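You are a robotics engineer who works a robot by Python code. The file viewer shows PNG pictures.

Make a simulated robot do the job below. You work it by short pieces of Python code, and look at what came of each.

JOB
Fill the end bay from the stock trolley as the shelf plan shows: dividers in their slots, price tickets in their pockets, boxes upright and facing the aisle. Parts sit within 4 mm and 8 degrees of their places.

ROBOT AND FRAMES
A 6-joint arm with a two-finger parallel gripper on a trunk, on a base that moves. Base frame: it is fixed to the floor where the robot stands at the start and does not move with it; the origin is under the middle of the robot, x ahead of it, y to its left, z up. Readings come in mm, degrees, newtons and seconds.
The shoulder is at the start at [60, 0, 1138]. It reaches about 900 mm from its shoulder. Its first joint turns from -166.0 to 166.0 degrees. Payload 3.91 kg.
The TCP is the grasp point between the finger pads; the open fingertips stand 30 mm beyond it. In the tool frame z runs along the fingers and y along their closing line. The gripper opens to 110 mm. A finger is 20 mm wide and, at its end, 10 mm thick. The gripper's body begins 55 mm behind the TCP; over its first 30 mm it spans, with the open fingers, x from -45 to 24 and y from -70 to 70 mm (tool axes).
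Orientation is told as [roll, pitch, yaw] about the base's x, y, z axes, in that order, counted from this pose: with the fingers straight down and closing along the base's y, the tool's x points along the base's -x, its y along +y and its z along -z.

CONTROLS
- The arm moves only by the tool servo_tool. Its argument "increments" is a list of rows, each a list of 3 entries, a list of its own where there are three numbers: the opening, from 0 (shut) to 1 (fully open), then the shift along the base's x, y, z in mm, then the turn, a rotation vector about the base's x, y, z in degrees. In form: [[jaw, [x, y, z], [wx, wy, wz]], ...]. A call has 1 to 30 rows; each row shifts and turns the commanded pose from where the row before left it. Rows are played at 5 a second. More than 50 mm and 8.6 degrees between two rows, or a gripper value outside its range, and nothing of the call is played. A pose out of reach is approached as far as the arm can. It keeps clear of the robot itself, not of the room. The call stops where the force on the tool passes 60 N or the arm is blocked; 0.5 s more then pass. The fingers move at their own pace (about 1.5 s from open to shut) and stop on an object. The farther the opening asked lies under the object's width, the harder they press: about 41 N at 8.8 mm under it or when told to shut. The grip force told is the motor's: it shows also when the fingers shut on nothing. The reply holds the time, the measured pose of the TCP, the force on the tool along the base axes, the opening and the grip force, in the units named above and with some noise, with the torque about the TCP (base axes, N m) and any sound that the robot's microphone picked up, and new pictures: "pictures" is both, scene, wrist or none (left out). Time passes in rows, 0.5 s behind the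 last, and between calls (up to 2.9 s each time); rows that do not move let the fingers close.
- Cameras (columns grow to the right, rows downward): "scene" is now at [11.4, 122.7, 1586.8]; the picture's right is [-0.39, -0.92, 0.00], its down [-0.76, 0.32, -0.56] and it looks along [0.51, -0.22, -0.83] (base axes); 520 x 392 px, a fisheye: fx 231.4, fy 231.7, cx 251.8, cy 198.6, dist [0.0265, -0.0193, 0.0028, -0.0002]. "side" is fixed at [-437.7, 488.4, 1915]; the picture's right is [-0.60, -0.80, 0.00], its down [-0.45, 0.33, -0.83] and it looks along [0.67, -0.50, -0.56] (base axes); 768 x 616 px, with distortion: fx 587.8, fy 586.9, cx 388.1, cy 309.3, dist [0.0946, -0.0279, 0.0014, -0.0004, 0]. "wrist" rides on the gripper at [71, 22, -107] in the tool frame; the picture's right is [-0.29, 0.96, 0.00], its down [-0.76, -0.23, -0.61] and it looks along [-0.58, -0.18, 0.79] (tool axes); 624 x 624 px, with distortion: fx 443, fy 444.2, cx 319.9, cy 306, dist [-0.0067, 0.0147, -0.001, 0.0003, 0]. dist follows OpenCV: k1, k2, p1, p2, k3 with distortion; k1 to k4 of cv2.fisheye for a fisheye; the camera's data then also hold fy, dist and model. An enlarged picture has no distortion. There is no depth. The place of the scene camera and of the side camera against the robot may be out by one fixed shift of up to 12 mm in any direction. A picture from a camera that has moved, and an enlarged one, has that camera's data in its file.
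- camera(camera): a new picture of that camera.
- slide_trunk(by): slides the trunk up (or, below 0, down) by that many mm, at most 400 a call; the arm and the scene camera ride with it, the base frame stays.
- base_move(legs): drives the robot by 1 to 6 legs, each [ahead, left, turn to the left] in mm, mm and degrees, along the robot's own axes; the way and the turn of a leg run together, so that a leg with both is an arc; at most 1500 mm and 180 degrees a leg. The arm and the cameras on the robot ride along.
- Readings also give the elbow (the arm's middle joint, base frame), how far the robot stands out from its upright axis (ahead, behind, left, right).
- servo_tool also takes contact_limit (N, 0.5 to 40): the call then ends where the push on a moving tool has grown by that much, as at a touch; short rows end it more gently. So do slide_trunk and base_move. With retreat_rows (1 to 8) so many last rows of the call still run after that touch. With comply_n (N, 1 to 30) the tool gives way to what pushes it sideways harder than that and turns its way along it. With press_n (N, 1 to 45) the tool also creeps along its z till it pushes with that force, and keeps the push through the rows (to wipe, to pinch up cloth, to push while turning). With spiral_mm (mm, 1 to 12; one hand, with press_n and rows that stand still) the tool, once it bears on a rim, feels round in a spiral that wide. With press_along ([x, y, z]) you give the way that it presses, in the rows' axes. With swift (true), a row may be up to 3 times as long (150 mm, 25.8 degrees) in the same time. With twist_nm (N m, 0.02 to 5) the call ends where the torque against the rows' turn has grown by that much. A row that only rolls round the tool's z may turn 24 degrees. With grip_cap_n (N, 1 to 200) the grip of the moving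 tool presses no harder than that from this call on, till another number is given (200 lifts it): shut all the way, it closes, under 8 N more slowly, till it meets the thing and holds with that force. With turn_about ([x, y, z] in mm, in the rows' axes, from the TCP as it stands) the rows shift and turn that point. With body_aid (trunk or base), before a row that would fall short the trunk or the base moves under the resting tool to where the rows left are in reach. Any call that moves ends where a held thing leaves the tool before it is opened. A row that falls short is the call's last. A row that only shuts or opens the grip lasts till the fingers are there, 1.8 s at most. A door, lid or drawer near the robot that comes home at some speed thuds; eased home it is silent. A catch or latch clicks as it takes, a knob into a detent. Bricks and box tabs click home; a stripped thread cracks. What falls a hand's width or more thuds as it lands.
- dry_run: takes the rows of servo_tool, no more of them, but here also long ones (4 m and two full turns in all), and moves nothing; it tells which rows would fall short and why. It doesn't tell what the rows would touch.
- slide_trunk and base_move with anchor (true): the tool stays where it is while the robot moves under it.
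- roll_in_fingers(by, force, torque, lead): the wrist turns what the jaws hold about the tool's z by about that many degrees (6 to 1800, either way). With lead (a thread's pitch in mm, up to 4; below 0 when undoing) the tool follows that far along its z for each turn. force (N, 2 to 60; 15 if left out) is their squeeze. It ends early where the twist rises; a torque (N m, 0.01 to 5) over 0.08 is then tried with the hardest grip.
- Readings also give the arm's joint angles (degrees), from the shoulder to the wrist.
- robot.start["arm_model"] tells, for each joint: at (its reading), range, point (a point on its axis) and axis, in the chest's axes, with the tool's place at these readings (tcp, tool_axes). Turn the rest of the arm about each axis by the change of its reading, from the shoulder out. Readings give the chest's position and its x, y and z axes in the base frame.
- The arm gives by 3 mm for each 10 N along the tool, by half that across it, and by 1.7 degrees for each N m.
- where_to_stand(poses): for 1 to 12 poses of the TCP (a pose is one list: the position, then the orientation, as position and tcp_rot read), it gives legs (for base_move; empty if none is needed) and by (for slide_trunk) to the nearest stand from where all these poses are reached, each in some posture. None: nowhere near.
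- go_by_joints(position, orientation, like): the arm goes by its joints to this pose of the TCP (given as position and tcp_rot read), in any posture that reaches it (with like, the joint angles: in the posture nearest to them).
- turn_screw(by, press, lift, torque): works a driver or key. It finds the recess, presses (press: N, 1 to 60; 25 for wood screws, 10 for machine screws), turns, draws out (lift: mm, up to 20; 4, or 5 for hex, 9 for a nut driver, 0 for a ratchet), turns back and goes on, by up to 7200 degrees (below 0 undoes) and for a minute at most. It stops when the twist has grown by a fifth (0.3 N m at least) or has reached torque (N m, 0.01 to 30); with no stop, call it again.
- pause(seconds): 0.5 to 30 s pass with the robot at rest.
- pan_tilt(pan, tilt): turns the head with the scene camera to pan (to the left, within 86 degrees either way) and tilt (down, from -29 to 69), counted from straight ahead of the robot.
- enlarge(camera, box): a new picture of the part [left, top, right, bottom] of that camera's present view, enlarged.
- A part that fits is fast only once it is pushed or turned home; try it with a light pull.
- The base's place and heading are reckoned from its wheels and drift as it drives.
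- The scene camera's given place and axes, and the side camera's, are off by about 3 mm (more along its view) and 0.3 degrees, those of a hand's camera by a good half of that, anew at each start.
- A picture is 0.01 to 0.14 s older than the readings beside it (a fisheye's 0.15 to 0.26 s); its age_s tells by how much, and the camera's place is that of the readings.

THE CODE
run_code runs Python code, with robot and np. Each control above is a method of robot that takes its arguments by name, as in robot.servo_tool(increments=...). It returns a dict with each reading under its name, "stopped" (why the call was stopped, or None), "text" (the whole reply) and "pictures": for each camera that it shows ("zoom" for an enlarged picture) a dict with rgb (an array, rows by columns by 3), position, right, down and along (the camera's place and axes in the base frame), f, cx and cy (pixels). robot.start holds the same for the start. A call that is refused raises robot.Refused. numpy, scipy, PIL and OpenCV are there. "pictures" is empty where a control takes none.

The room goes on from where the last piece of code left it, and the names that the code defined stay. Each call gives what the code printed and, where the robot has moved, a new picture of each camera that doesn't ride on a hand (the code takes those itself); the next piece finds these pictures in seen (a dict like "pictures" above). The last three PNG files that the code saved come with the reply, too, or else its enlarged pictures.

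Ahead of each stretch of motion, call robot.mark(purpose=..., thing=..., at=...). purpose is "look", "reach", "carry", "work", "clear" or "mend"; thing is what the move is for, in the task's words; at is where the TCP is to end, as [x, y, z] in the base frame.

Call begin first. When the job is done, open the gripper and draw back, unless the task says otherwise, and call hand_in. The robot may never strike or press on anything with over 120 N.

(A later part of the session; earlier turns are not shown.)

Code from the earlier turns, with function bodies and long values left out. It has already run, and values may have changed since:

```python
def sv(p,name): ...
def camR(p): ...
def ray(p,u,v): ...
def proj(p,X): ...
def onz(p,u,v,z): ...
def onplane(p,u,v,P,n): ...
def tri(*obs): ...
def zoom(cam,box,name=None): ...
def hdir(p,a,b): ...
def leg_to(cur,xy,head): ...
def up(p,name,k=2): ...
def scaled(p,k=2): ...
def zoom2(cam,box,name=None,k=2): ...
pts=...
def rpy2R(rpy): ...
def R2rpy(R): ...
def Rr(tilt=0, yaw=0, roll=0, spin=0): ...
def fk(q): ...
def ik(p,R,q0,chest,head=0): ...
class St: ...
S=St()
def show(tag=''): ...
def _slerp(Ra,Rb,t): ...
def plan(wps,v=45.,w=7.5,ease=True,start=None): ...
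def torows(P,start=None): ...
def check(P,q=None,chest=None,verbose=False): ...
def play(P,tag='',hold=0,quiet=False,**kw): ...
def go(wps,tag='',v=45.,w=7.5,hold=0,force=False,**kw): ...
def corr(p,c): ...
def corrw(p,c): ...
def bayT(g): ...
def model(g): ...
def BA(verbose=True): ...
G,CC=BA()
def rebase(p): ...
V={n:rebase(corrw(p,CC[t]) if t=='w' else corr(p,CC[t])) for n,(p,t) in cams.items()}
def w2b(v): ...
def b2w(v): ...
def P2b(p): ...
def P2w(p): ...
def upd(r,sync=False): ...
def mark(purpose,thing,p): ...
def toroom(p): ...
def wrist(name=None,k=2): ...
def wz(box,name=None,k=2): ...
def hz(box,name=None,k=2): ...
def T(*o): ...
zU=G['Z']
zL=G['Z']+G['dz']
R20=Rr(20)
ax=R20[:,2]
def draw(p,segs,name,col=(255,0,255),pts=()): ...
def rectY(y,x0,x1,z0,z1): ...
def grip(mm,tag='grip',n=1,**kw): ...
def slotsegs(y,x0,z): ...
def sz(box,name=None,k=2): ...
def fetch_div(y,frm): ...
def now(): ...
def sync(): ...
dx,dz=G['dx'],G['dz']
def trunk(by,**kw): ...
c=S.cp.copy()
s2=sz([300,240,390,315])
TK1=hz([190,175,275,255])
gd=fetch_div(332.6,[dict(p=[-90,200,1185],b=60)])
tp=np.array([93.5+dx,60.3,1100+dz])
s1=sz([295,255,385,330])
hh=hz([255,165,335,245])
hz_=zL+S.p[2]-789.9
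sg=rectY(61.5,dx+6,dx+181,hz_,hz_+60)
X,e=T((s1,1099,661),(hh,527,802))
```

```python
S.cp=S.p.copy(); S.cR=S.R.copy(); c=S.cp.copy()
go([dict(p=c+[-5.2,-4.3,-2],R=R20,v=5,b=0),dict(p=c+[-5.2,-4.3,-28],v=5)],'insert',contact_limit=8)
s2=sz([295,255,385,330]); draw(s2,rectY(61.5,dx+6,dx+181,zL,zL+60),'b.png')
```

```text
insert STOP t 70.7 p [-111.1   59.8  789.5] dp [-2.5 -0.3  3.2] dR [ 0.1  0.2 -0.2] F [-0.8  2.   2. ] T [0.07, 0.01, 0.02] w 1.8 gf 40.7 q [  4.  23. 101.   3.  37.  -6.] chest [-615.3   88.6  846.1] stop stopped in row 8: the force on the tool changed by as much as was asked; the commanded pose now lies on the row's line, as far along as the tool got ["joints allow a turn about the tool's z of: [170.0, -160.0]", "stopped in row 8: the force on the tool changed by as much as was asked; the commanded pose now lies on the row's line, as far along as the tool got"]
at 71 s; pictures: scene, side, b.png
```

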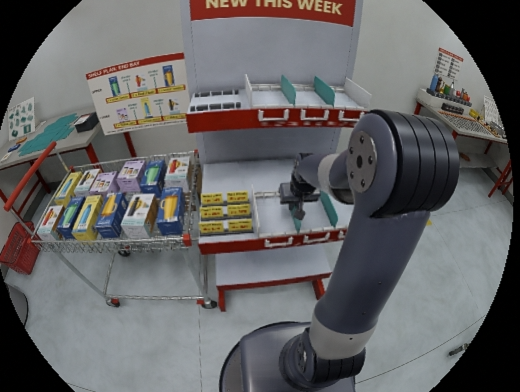

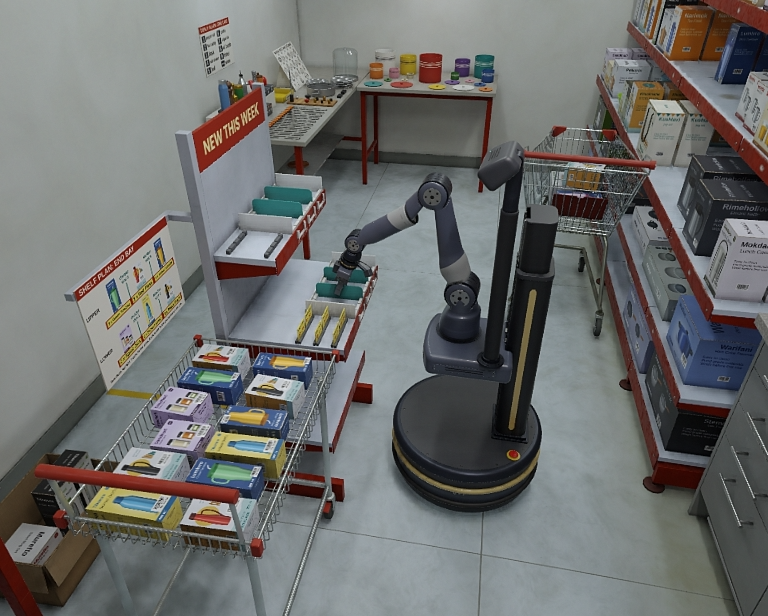

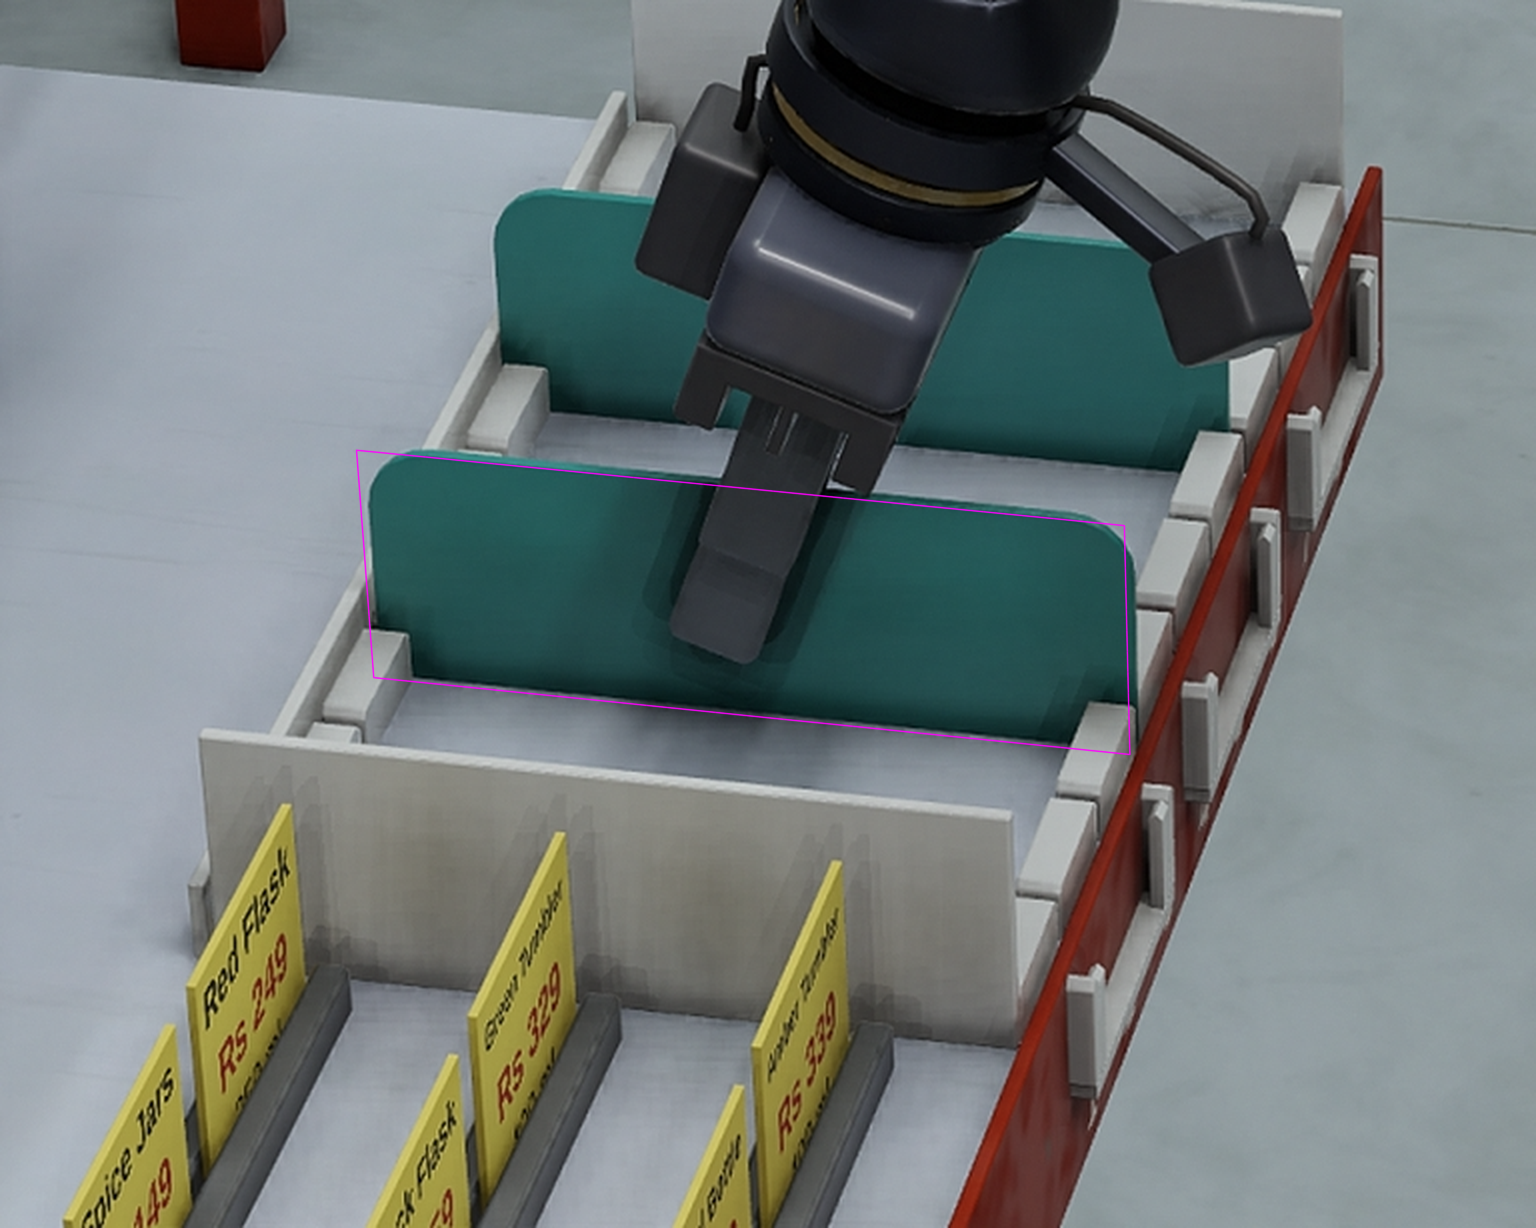

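```python
A=V['W1a']; X0=([0,0,0],[1,0,0]); o=np.array([0,0,zU])
a=onplane(A,709,552,*X0); b=onplane(A,199,741,*X0); print('bar top at fascia',a-o,b-o); zb=(a[2]+b[2])/2
a=onz(A,706,487,zb); b=onz(A,186,688,zb); print('bar front top',a-o,b-o); xf=(a[0]+b[0])/2; XF=([xf,0,0],[1,0,0])
for n,uv in [('post outer bottom L',(803,452)),('post outer bottom R',(93,719)),('bar bottom L',(793,434)),('bar bottom R',(104,697)),('lip top inner L',(718,613)),('lip top outer L',(773,594)),('lip top inner R',(176,815)),('lip top outer R',(124,835)),('post peak L',(797,603)),('post peak R',(101,859)),('post sh L',(823,585)),('post sh R',(82,849))]: print(n,onplane(A,*uv,*XF)-o)
print('fascia top front edge',onplane(A,620,722,*X0)-o, onplane(A,1247,511,*X0)-o)
print('lip top back',onz(A,727,641,zU-3)-o,onz(A,190,842,zU-3)-o)
print('post at fascia',onplane(A,817,662,*X0)-o,onplane(A,130,912,*X0)-o)
for n,c,l in (('U','B2',[(216,795),(461,777),(581,768),(820,751),(94,804)]),('L','C2',[(267,790),(490,766),(604,757),(822,735),(153,802)])):
    x0=0 if n=='U' else dx; z0=zU if n=='U' else zL
    print(n,[ (onplane(V[c],*uv,[x0+xf,0,0],[1,0,0])-[x0,0,z0]).round(1) for uv in l])
m=model(G)
for k in ('spice','red','black','green','school','amber'):
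    print(k,[T(*[([n for n in ('C1','C3') if globals()[n] is p][0],u,v) for p,u,v in pts[f'{k} {sd}']])[0]-[0,0,zL] for sd in ('TL','TR')])
print('rack top',T(('C1',118,740),('C3',815,950)),T(('C1',648,670),('C3',923,686)))
sv(TK1,'a.png')
```

```text
bar top at fascia [  0.   27.5 -24.2] [  0.  -32.7 -24.5]
bar front top [ -6.4  29.7 -24.4] [ -5.9 -31.  -24.4]
post outer bottom L [ -6.2  40.4 -24.5]
post outer bottom R [ -6.2 -42.1 -24.7]
bar bottom L [ -6.2  39.6 -28.7]
bar bottom R [ -6.2 -41.  -28.3]
lip top inner L [-6.2 29.5 -0.8]
lip top outer L [-6.2 35.4 -0.6]
lip top inner R [ -6.2 -30.9  -0.4]
lip top outer R [ -6.2 -37.   -0.3]
post peak L [-6.2 37.7  2.5]
post peak R [ -6.2 -39.5   2.6]
post sh L [-6.2 40.6  1. ]
post sh R [ -6.2 -41.9  -0.6]
fascia top front edge [ 0.  16.3  0.9] [ 0.  82.3  3.8]
lip top back [-1.9 29.  -3. ] [ -1.5 -32.   -3. ]
post at fascia [ 0.  37.6  2.9] [  0.  -39.7   3.1]
U [array([ -6.2,  39. , -27.5]), array([ -6.2, -41.1, -27.4]), array([ -6.2, -80.8, -27.3]), array([  -6.2, -160.6,  -27.5]), array([ -6.2,  78.6, -27.5])]
L [array([ -6.2,  37.4, -30. ]), array([ -6.2, -41.3, -28.9]), array([ -6.2, -82.5, -31. ]), array([  -6.2, -161.1,  -31.1]), array([ -6.2,  77.3, -30.4])]
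spice [array([-41.7, 349.1,  55.7]), array([-41.5, 279.8,  54.7])]
red [array([-41.7, 265.7,  55.6]), array([-41.8, 196.5,  55.4])]
black [array([-101.3,  349.2,   55.2]), array([-101.1,  279.5,   54.6])]
green [array([-101.5,  265.7,   55.3]), array([-101.5,  196.4,   55.4])]
school [array([-161.2,  349.1,   54.6]), array([-161. ,  279.7,   54.6])]
amber [array([-161.3,  265.6,   55.4]), array([-160.9,  196.1,   55. ])]
rack top (array([-170.6,  354. ,  749.5]), [0.2, 0.2]) (array([-167.9,  191.6,  751. ]), [2.5, 2.5])
at 71 s; pictures: a.png
```

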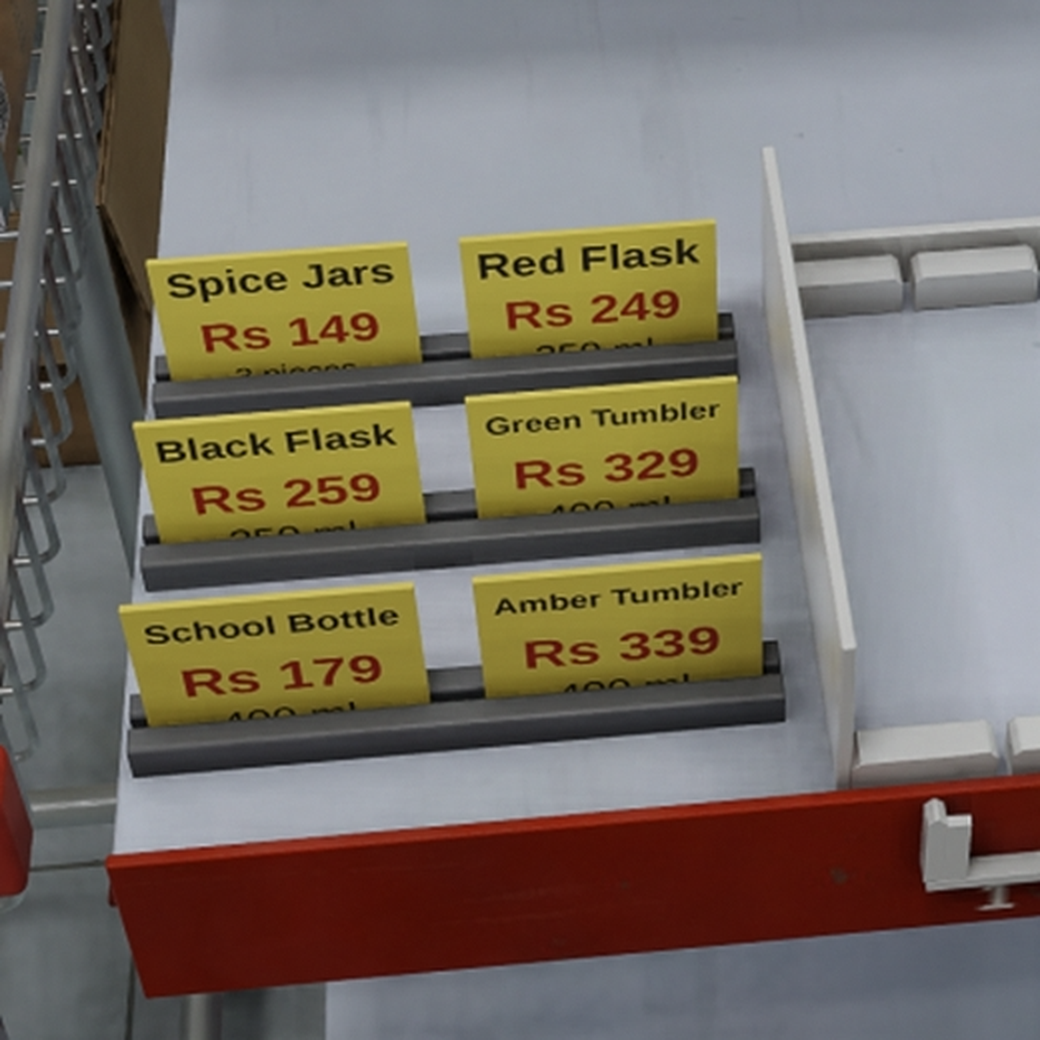

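```python
Hs=V['H1s']; wc=V['W1']['tcp']-205*V['W1']['R'][:,2]; print(wc,proj(Hs,wc))
for dy in (30,35,40,45,50): print(dy,proj(Hs,wc+[0,dy,0]),proj(Hs,wc+[0,-dy,0]))
def circ(c,r,n,k=24):
    n=np.array(n,float); a=np.cross(n,[0,0,1.]) if abs(n[2])<.9 else np.cross(n,[1.,0,0]); a/=np.linalg.norm(a); b=np.cross(n,a)
    P=[c+r*(np.cos(t)*a+np.sin(t)*b) for t in np.linspace(0,2*np.pi,k+1)]; return list(zip(P[:-1],P[1:]))
ny=[np.sin(np.radians(5)),np.cos(np.radians(5)),0]; ny=np.array(ny)
draw(Hs,circ(wc+40*ny,33,ny)+circ(wc-30*ny,37,ny)+circ(wc+25*ny,37,ny)+circ(wc+85*V['W1']['R'][:,2],36,V['W1']['R'][:,2]),'a.png')
q=sz([290,310,350,358],'b.png',2); print(q['f'],np.linalg.norm(q['position']-[-100,350,750]))
```

```text
[-137.1   52.7 1467. ] [[871.8 182.9]]
30 [[843.6 211.1]] [[899.2 155.5]]
35 [[838.8 215.8]] [[903.7 151. ]]
40 [[834.  220.6]] [[908.2 146.5]]
45 [[829.2 225.5]] [[912.6 142.1]]
50 [[824.4 230.3]] [[917.  137.7]]
15050.6 1941.0241180383807
at 71 s; pictures: a.png, b.png
```

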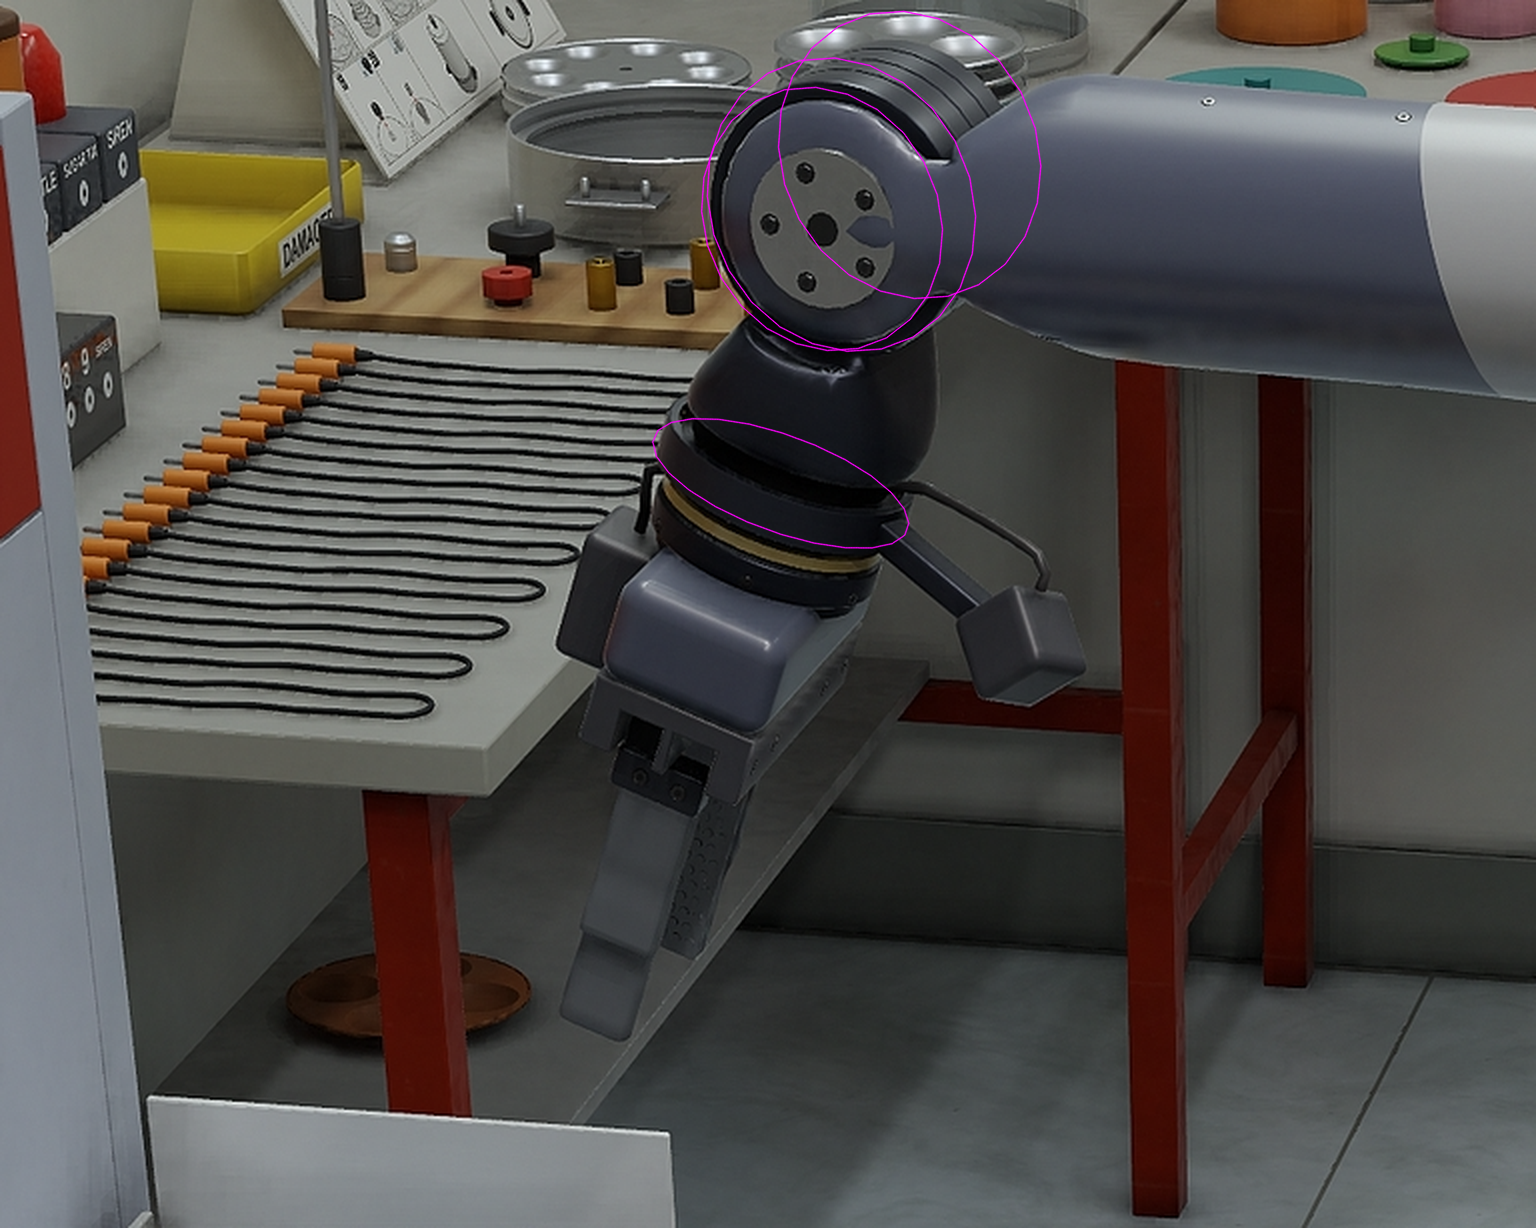

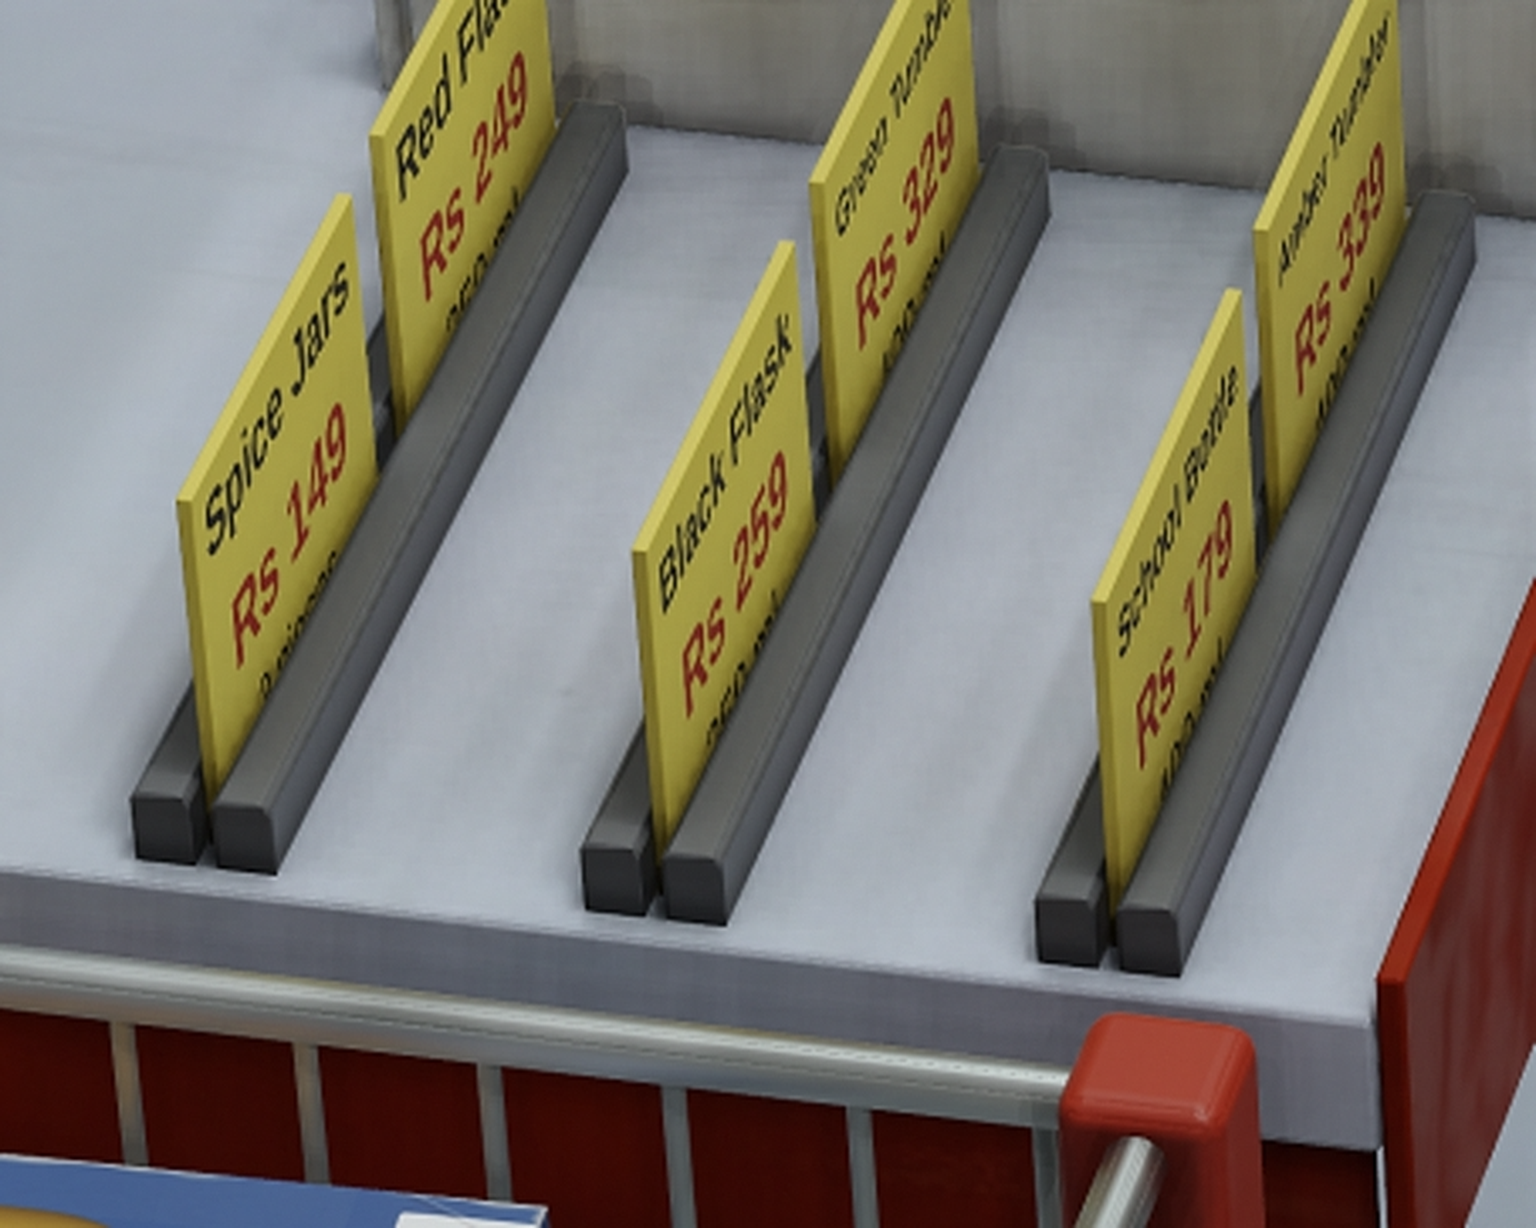

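```python
go([dict(p=S.cp+[2.0,0,0.5],v=5)],'nudge')
mark('clear','divider',[-135,60,870])
grip(18,'open')
RT=Rr(0,spin=-90); print(RT)
tk={'school':(-161.1,314.4),'black':(-101.3,314.4),'spice':(-41.7,314.4),'amber':(-161.1,230.9),'green':(-101.4,231.0),'red':(-41.7,231.1)}
g=np.array([*tk['school'],808.])
mark('reach','School Bottle price ticket',g)
go([dict(p=S.cp-ax*75,b=30,v=35),dict(p=g+[0,-20,70],R=RT,b=25),dict(p=g+[0,0,28],jaw=16,v=20)],'pre',hold=1)
W7=wrist()
def rectX(x,y0,y1,z0,z1): return [([x,y0,z0],[x,y1,z0]),([x,y1,z0],[x,y1,z1]),([x,y1,z1],[x,y0,z1]),([x,y0,z1],[x,y0,z0])]
draw(W7,rectX(-162.1,314.4-35,314.4+35,zL,zL+55)+rectX(-102.3,314.4-35,314.4+35,zL,zL+55),'a.png')
s2=sz([295,255,385,330],None,1); draw(s2,rectY(61.5,dx+6,dx+181,zL,zL+60)+rectY(-58.5,dx+6,dx+181,zL,zL+60),'b.png')
```

```text
nudge t 71.3 p [-109.5   59.8  788.7] dp [-0.4 -0.1 -1.3] dR [0.1 0.1 0. ] F [-0.5  3.3 -0.1] T [0.14, 0.04, 0.07] w 1.8 gf 40.6 q [  4.  23. 100.   3.  37.  -6.] chest [-615.2   88.6  846.1] stop None ["joints allow a turn about the tool's z of: [170.0, -160.0]"]
open t 72.1 p [-109.3   58.6  790.3] dp [-0.2 -1.3  0.3] dR [-0.  -0.2  0.1] F [-0.1 -0.1 -0.3] T [0.04, -0.01, 0.01] w 17.9 gf 0.0 q [  4.  23. 101.   3.  37.  -6.] chest [-615.2   88.5  846.1] stop None ['mean force: [-0.7, 0.74, 0.01]', "joints allow a turn about the tool's z of: [170.0, -160.0]"]
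[[-0. -1.  0.]
 [-1.  0.  0.]
 [ 0.  0. -1.]]
pre t 76.7 p [-160.5  312.4  835.5] dp [ 0.6 -2.  -0.5] dR [ 0.  -0.4  0.1] F [-0.4 -1.1  0.1] T [0.04, -0.02, -0.04] w 16.2 gf 0.1 q [-31.  28.  81.  -0.  70. -60.] chest [-615.2   88.9  846.1] stop None ["joints allow a turn about the tool's z of: [230.0, -110.0]"]
at 77 s; pictures: scene, side, a.png, b.png
```

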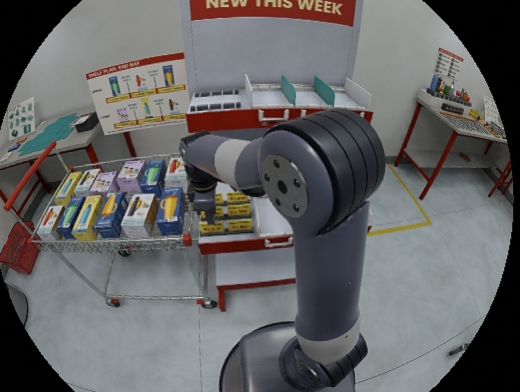

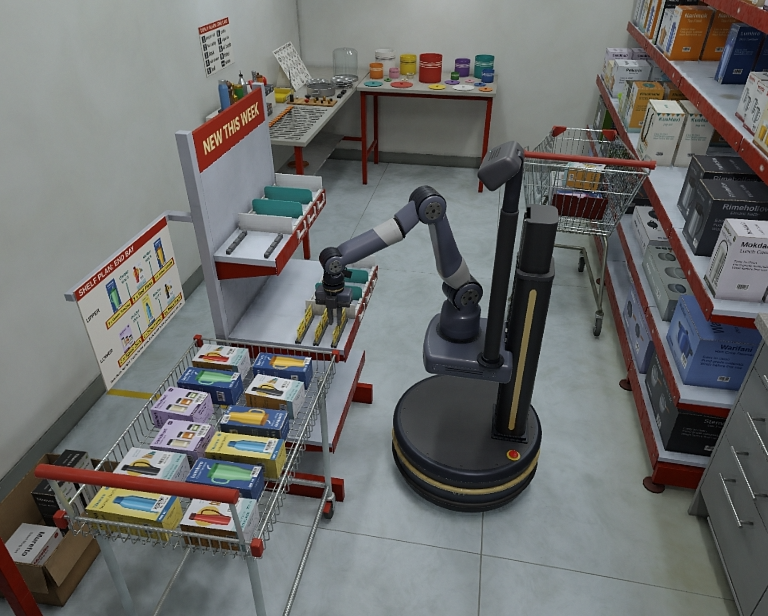

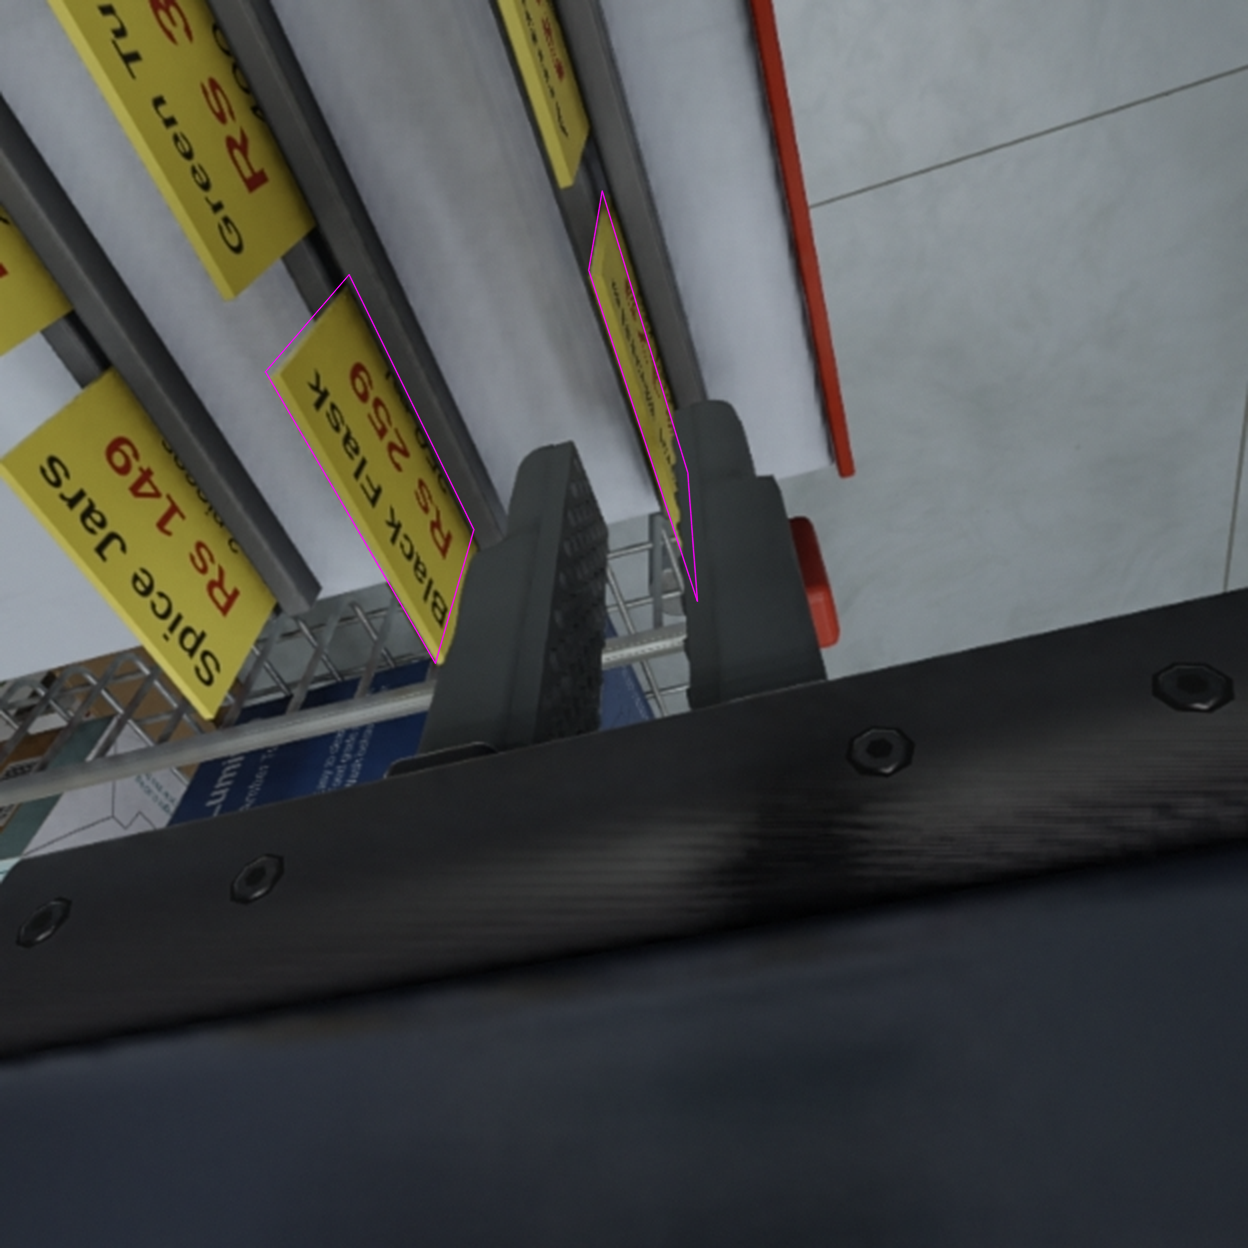

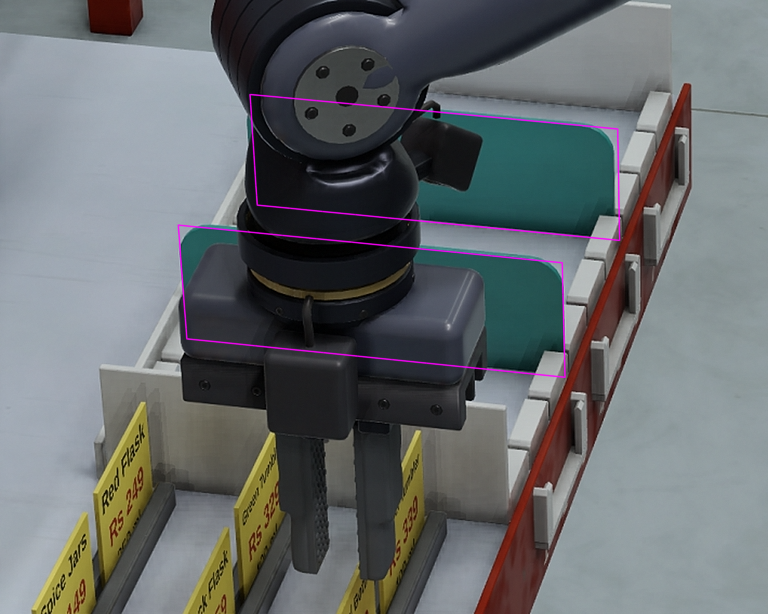

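```python
go([dict(p=g+[0,1.5,0],v=14)],'down')
assert np.linalg.norm(S.F)<4
grip(0); gp=S.p.copy(); Wg=wrist('c.png',1)
tp=np.array([dx-1.5,-0.5+gp[1]-314.4,gp[2]-24.5])
mark('carry','School Bottle price ticket to the lower middle pocket',tp)
go([dict(p=S.cp+[0,0,15],v=12,b=3),dict(p=S.cp+[0,0,45],v=25,b=20),dict(p=[dx-35,250,gp[2]+55],b=40),dict(p=[dx-35,tp[1]+20,gp[2]+45],b=25),dict(p=tp+[-1.5,0,37],v=15)],'hover',hold=1)
W8=wz([230,20,430,220],'a.png'); hh=hz([275,205,335,265],'b.png')
```

```text
down t 77.7 p [-159.2  315.2  807.6] dp [ 1.9 -0.7 -0.4] dR [ 0.  -0.4  0.1] F [0.5 0.2 0.2] T [0.02, 0.02, 0.0] w 16.2 gf 0.0 q [-31.  30.  83.  -0.  66. -60.] chest [-615.2   88.9  846.1] stop None ["joints allow a turn about the tool's z of: [230.0, -110.0]"]
grip t 78.2 p [-160.7  314.5  808. ] dp [ 0.4 -1.4  0. ] dR [-0.1  0.1  0.1] F [-4.5  0.2 -0.2] T [-0.04, 0.21, -0.07] w 0.7 gf 40.9 q [-31.  30.  83.   0.  66. -60.] chest [-615.4   89.   846.1] stop None ['mean force: [-1.08, -0.8, 0.5]', "joints allow a turn about the tool's z of: [230.0, -110.0]"]
hover t 82.1 p [-202.1   -0.3  819.3] dp [ 0.1  0.2 -1.2] dR [ 0.1 -0.2  0.1] F [0.2 0.2 0.7] T [-0.02, 0.01, 0.02] w 0.7 gf 41.0 q [  13.   17.  100.    0.   63. -104.] chest [-615.2   88.4  846.1] stop None ["joints allow a turn about the tool's z of: [270.0, -60.0]"]
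at 82 s; pictures: scene, side, c.png, a.png, b.png
```

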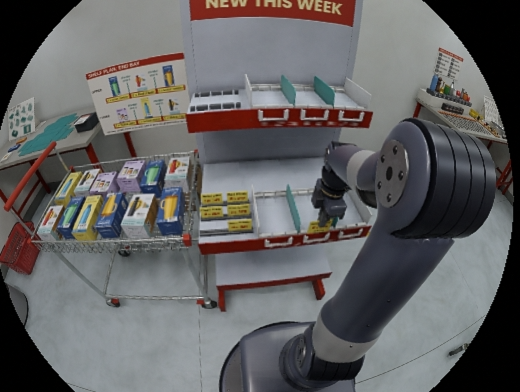

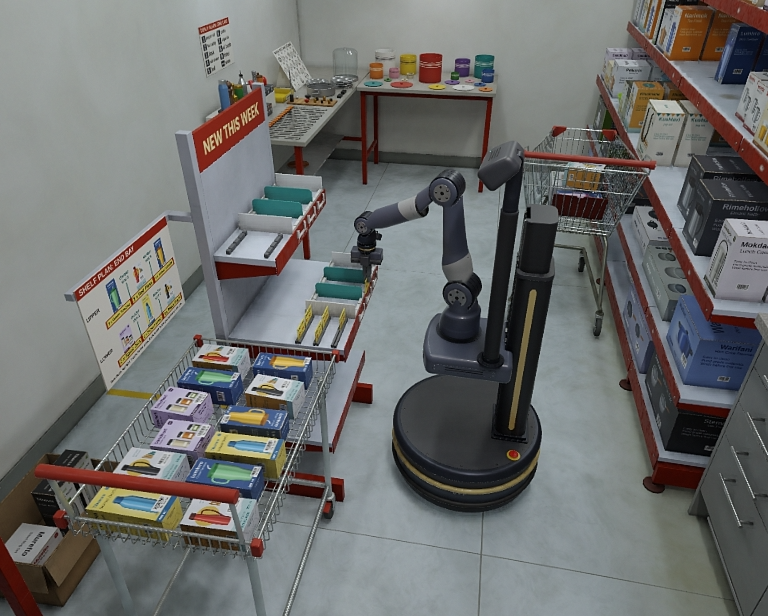

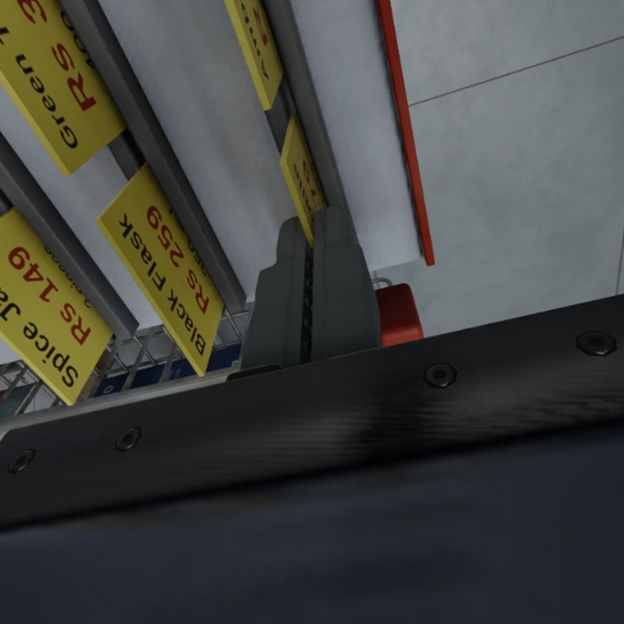

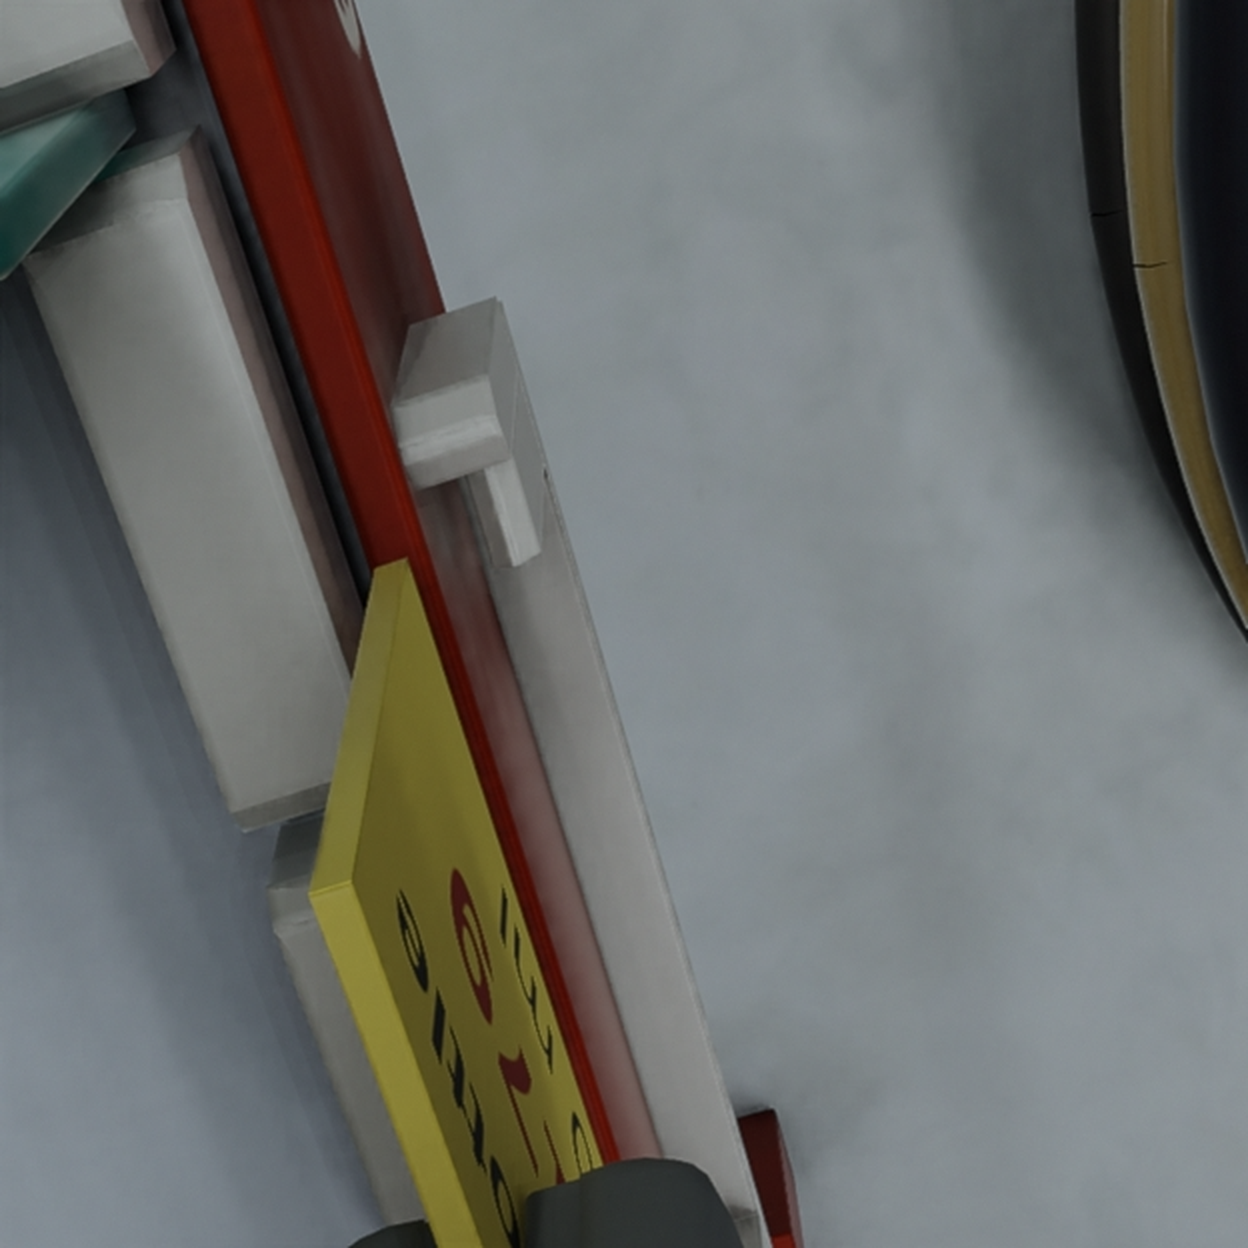

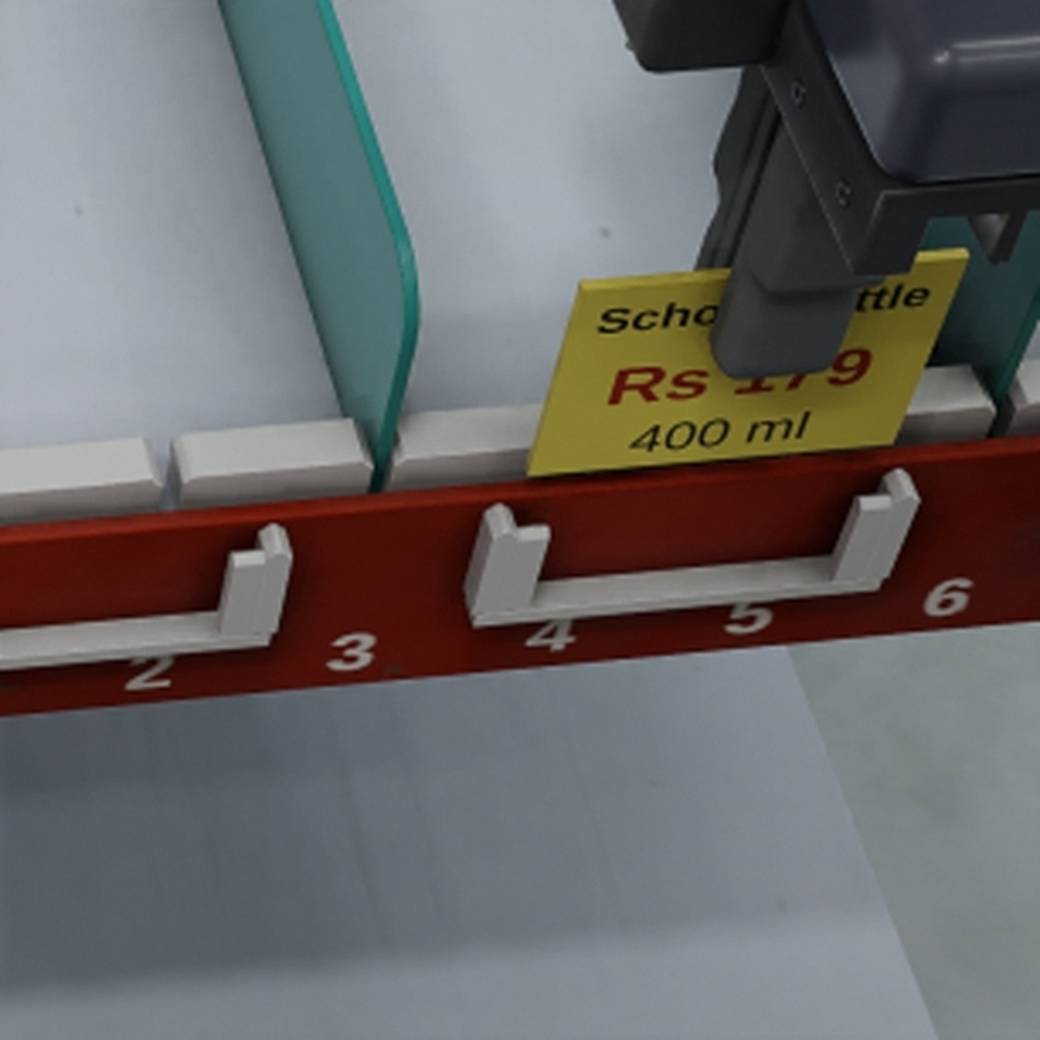

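```python
oL=np.array([dx,0,zL]); zb=zL+S.p[2]-gp[2]
print('ticket corner front/back',onz(W8,407,559,zb)-oL,onz(W8,374,569,zb)-oL,'far bottom',onz(W8,603,1163,zb)-oL,'top corner',onz(W8,351,884,zb+55)-oL,onz(W8,311,893,zb+55)-oL)
print('tri',T((W8,407,559),(hh,893,444))[0]-oL,T((W8,540,553),(hh,862,503))[0]-oL, T((W8,351,884),(hh,969,254))[0]-oL)
print('ridge',onz(W8,403,452,zL+2.5)-oL,onz(W8,500,425,zL+2.5)-oL,'shoulder',onz(W8,417,490,zL-1)-oL,onz(W8,512,457,zL-1)-oL)
print('lip',onz(W8,540,553,zL-1)-oL,onz(W8,514,566,zL-1)-oL,onz(W8,497,566,zL-3)-oL)
print('fascia top front',onz(W8,243,0,zL+6)-oL,onz(W8,395,500,zL+6)-oL,'floor of pocket',onz(W8,497,620,zL-24.5)-oL,onz(W8,655,1150,zL-24.5)-oL,onz(W8,735,1160,zL-24.5)-oL)
XF=([dx-3,0,0],[1,0,0])
print('head: ticket',onplane(hh,527,475,[dx-3.5,0,0],[1,0,0])-oL,onplane(hh,893,444,[dx-3.5,0,0],[1,0,0])-oL,'lips',onplane(hh,548,534,[dx-6.2,0,0],[1,0,0])-oL,onplane(hh,862,503,[dx-6.2,0,0],[1,0,0])-oL)
```

```text
ticket corner front/back [ -3.5 -34.6  11.3] [ -1.4 -34.7  11.3] far bottom [-3.7  6.  11.3] top corner [ -3.7 -34.8  66.3] [ -1.9 -35.   66.3]
tri [ -3.1 -34.5  13.3] [ -9.3 -29.6   3.1] [ -3.1 -34.7  67.9]
ridge [ -4.2 -38.6   2.5] [-10.3 -38.3   2.5] shoulder [ -3.9 -35.6  -1. ] [-10.2 -35.7  -1. ]
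lip [-10.2 -29.8  -1. ] [ -8.4 -29.5  -1. ] [ -7.1 -29.4  -3. ]
fascia top front [ -3.6 -63.5   6. ] [ -3.2 -36.9   6. ] floor of pocket [ -4.  -20.8 -24.5] [ -3.7  22.4 -24.5] [ -9.8  25.2 -24.5]
head: ticket [-3.5 36.1 15. ] [ -3.5 -33.3  14.9] lips [-6.2 30.1 -0.5] [ -6.2 -29.9   0.7]
at 82 s; pictures: none, as the robot has not moved
```

```python
c=S.cp.copy()
go([dict(p=c+[-3.5,0,-2],v=4,b=0),dict(p=c+[-3.3,0,-18],v=4,b=0),dict(p=c+[-3.0,0,-38.5],v=5)],'insert',contact_limit=5)
W9=wz([230,20,430,220],'a.png',1); hh=hz([275,205,335,265],'b.png')
```

```text
insert STOP t 85.0 p [-204.9    0.   784.8] dp [0.3 0.5 2.8] dR [ 0.  -0.2  0.1] F [ 0.9 -1.1  1.8] T [-0.06, 0.01, -0.01] w 0.7 gf 41.1 q [  13.   20.  103.    0.   57. -104.] chest [-615.4   88.4  846. ] stop stopped in row 11: the force on the tool changed by as much as was asked; the commanded pose now lies on the row's line, as far along as the tool got ["joints allow a turn about the tool's z of: [270.0, -60.0]", "stopped in row 11: the force on the tool changed by as much as was asked; the commanded pose now lies on the row's line, as far along as the tool got"]
at 85 s; pictures: scene, side, a.png, b.png
```

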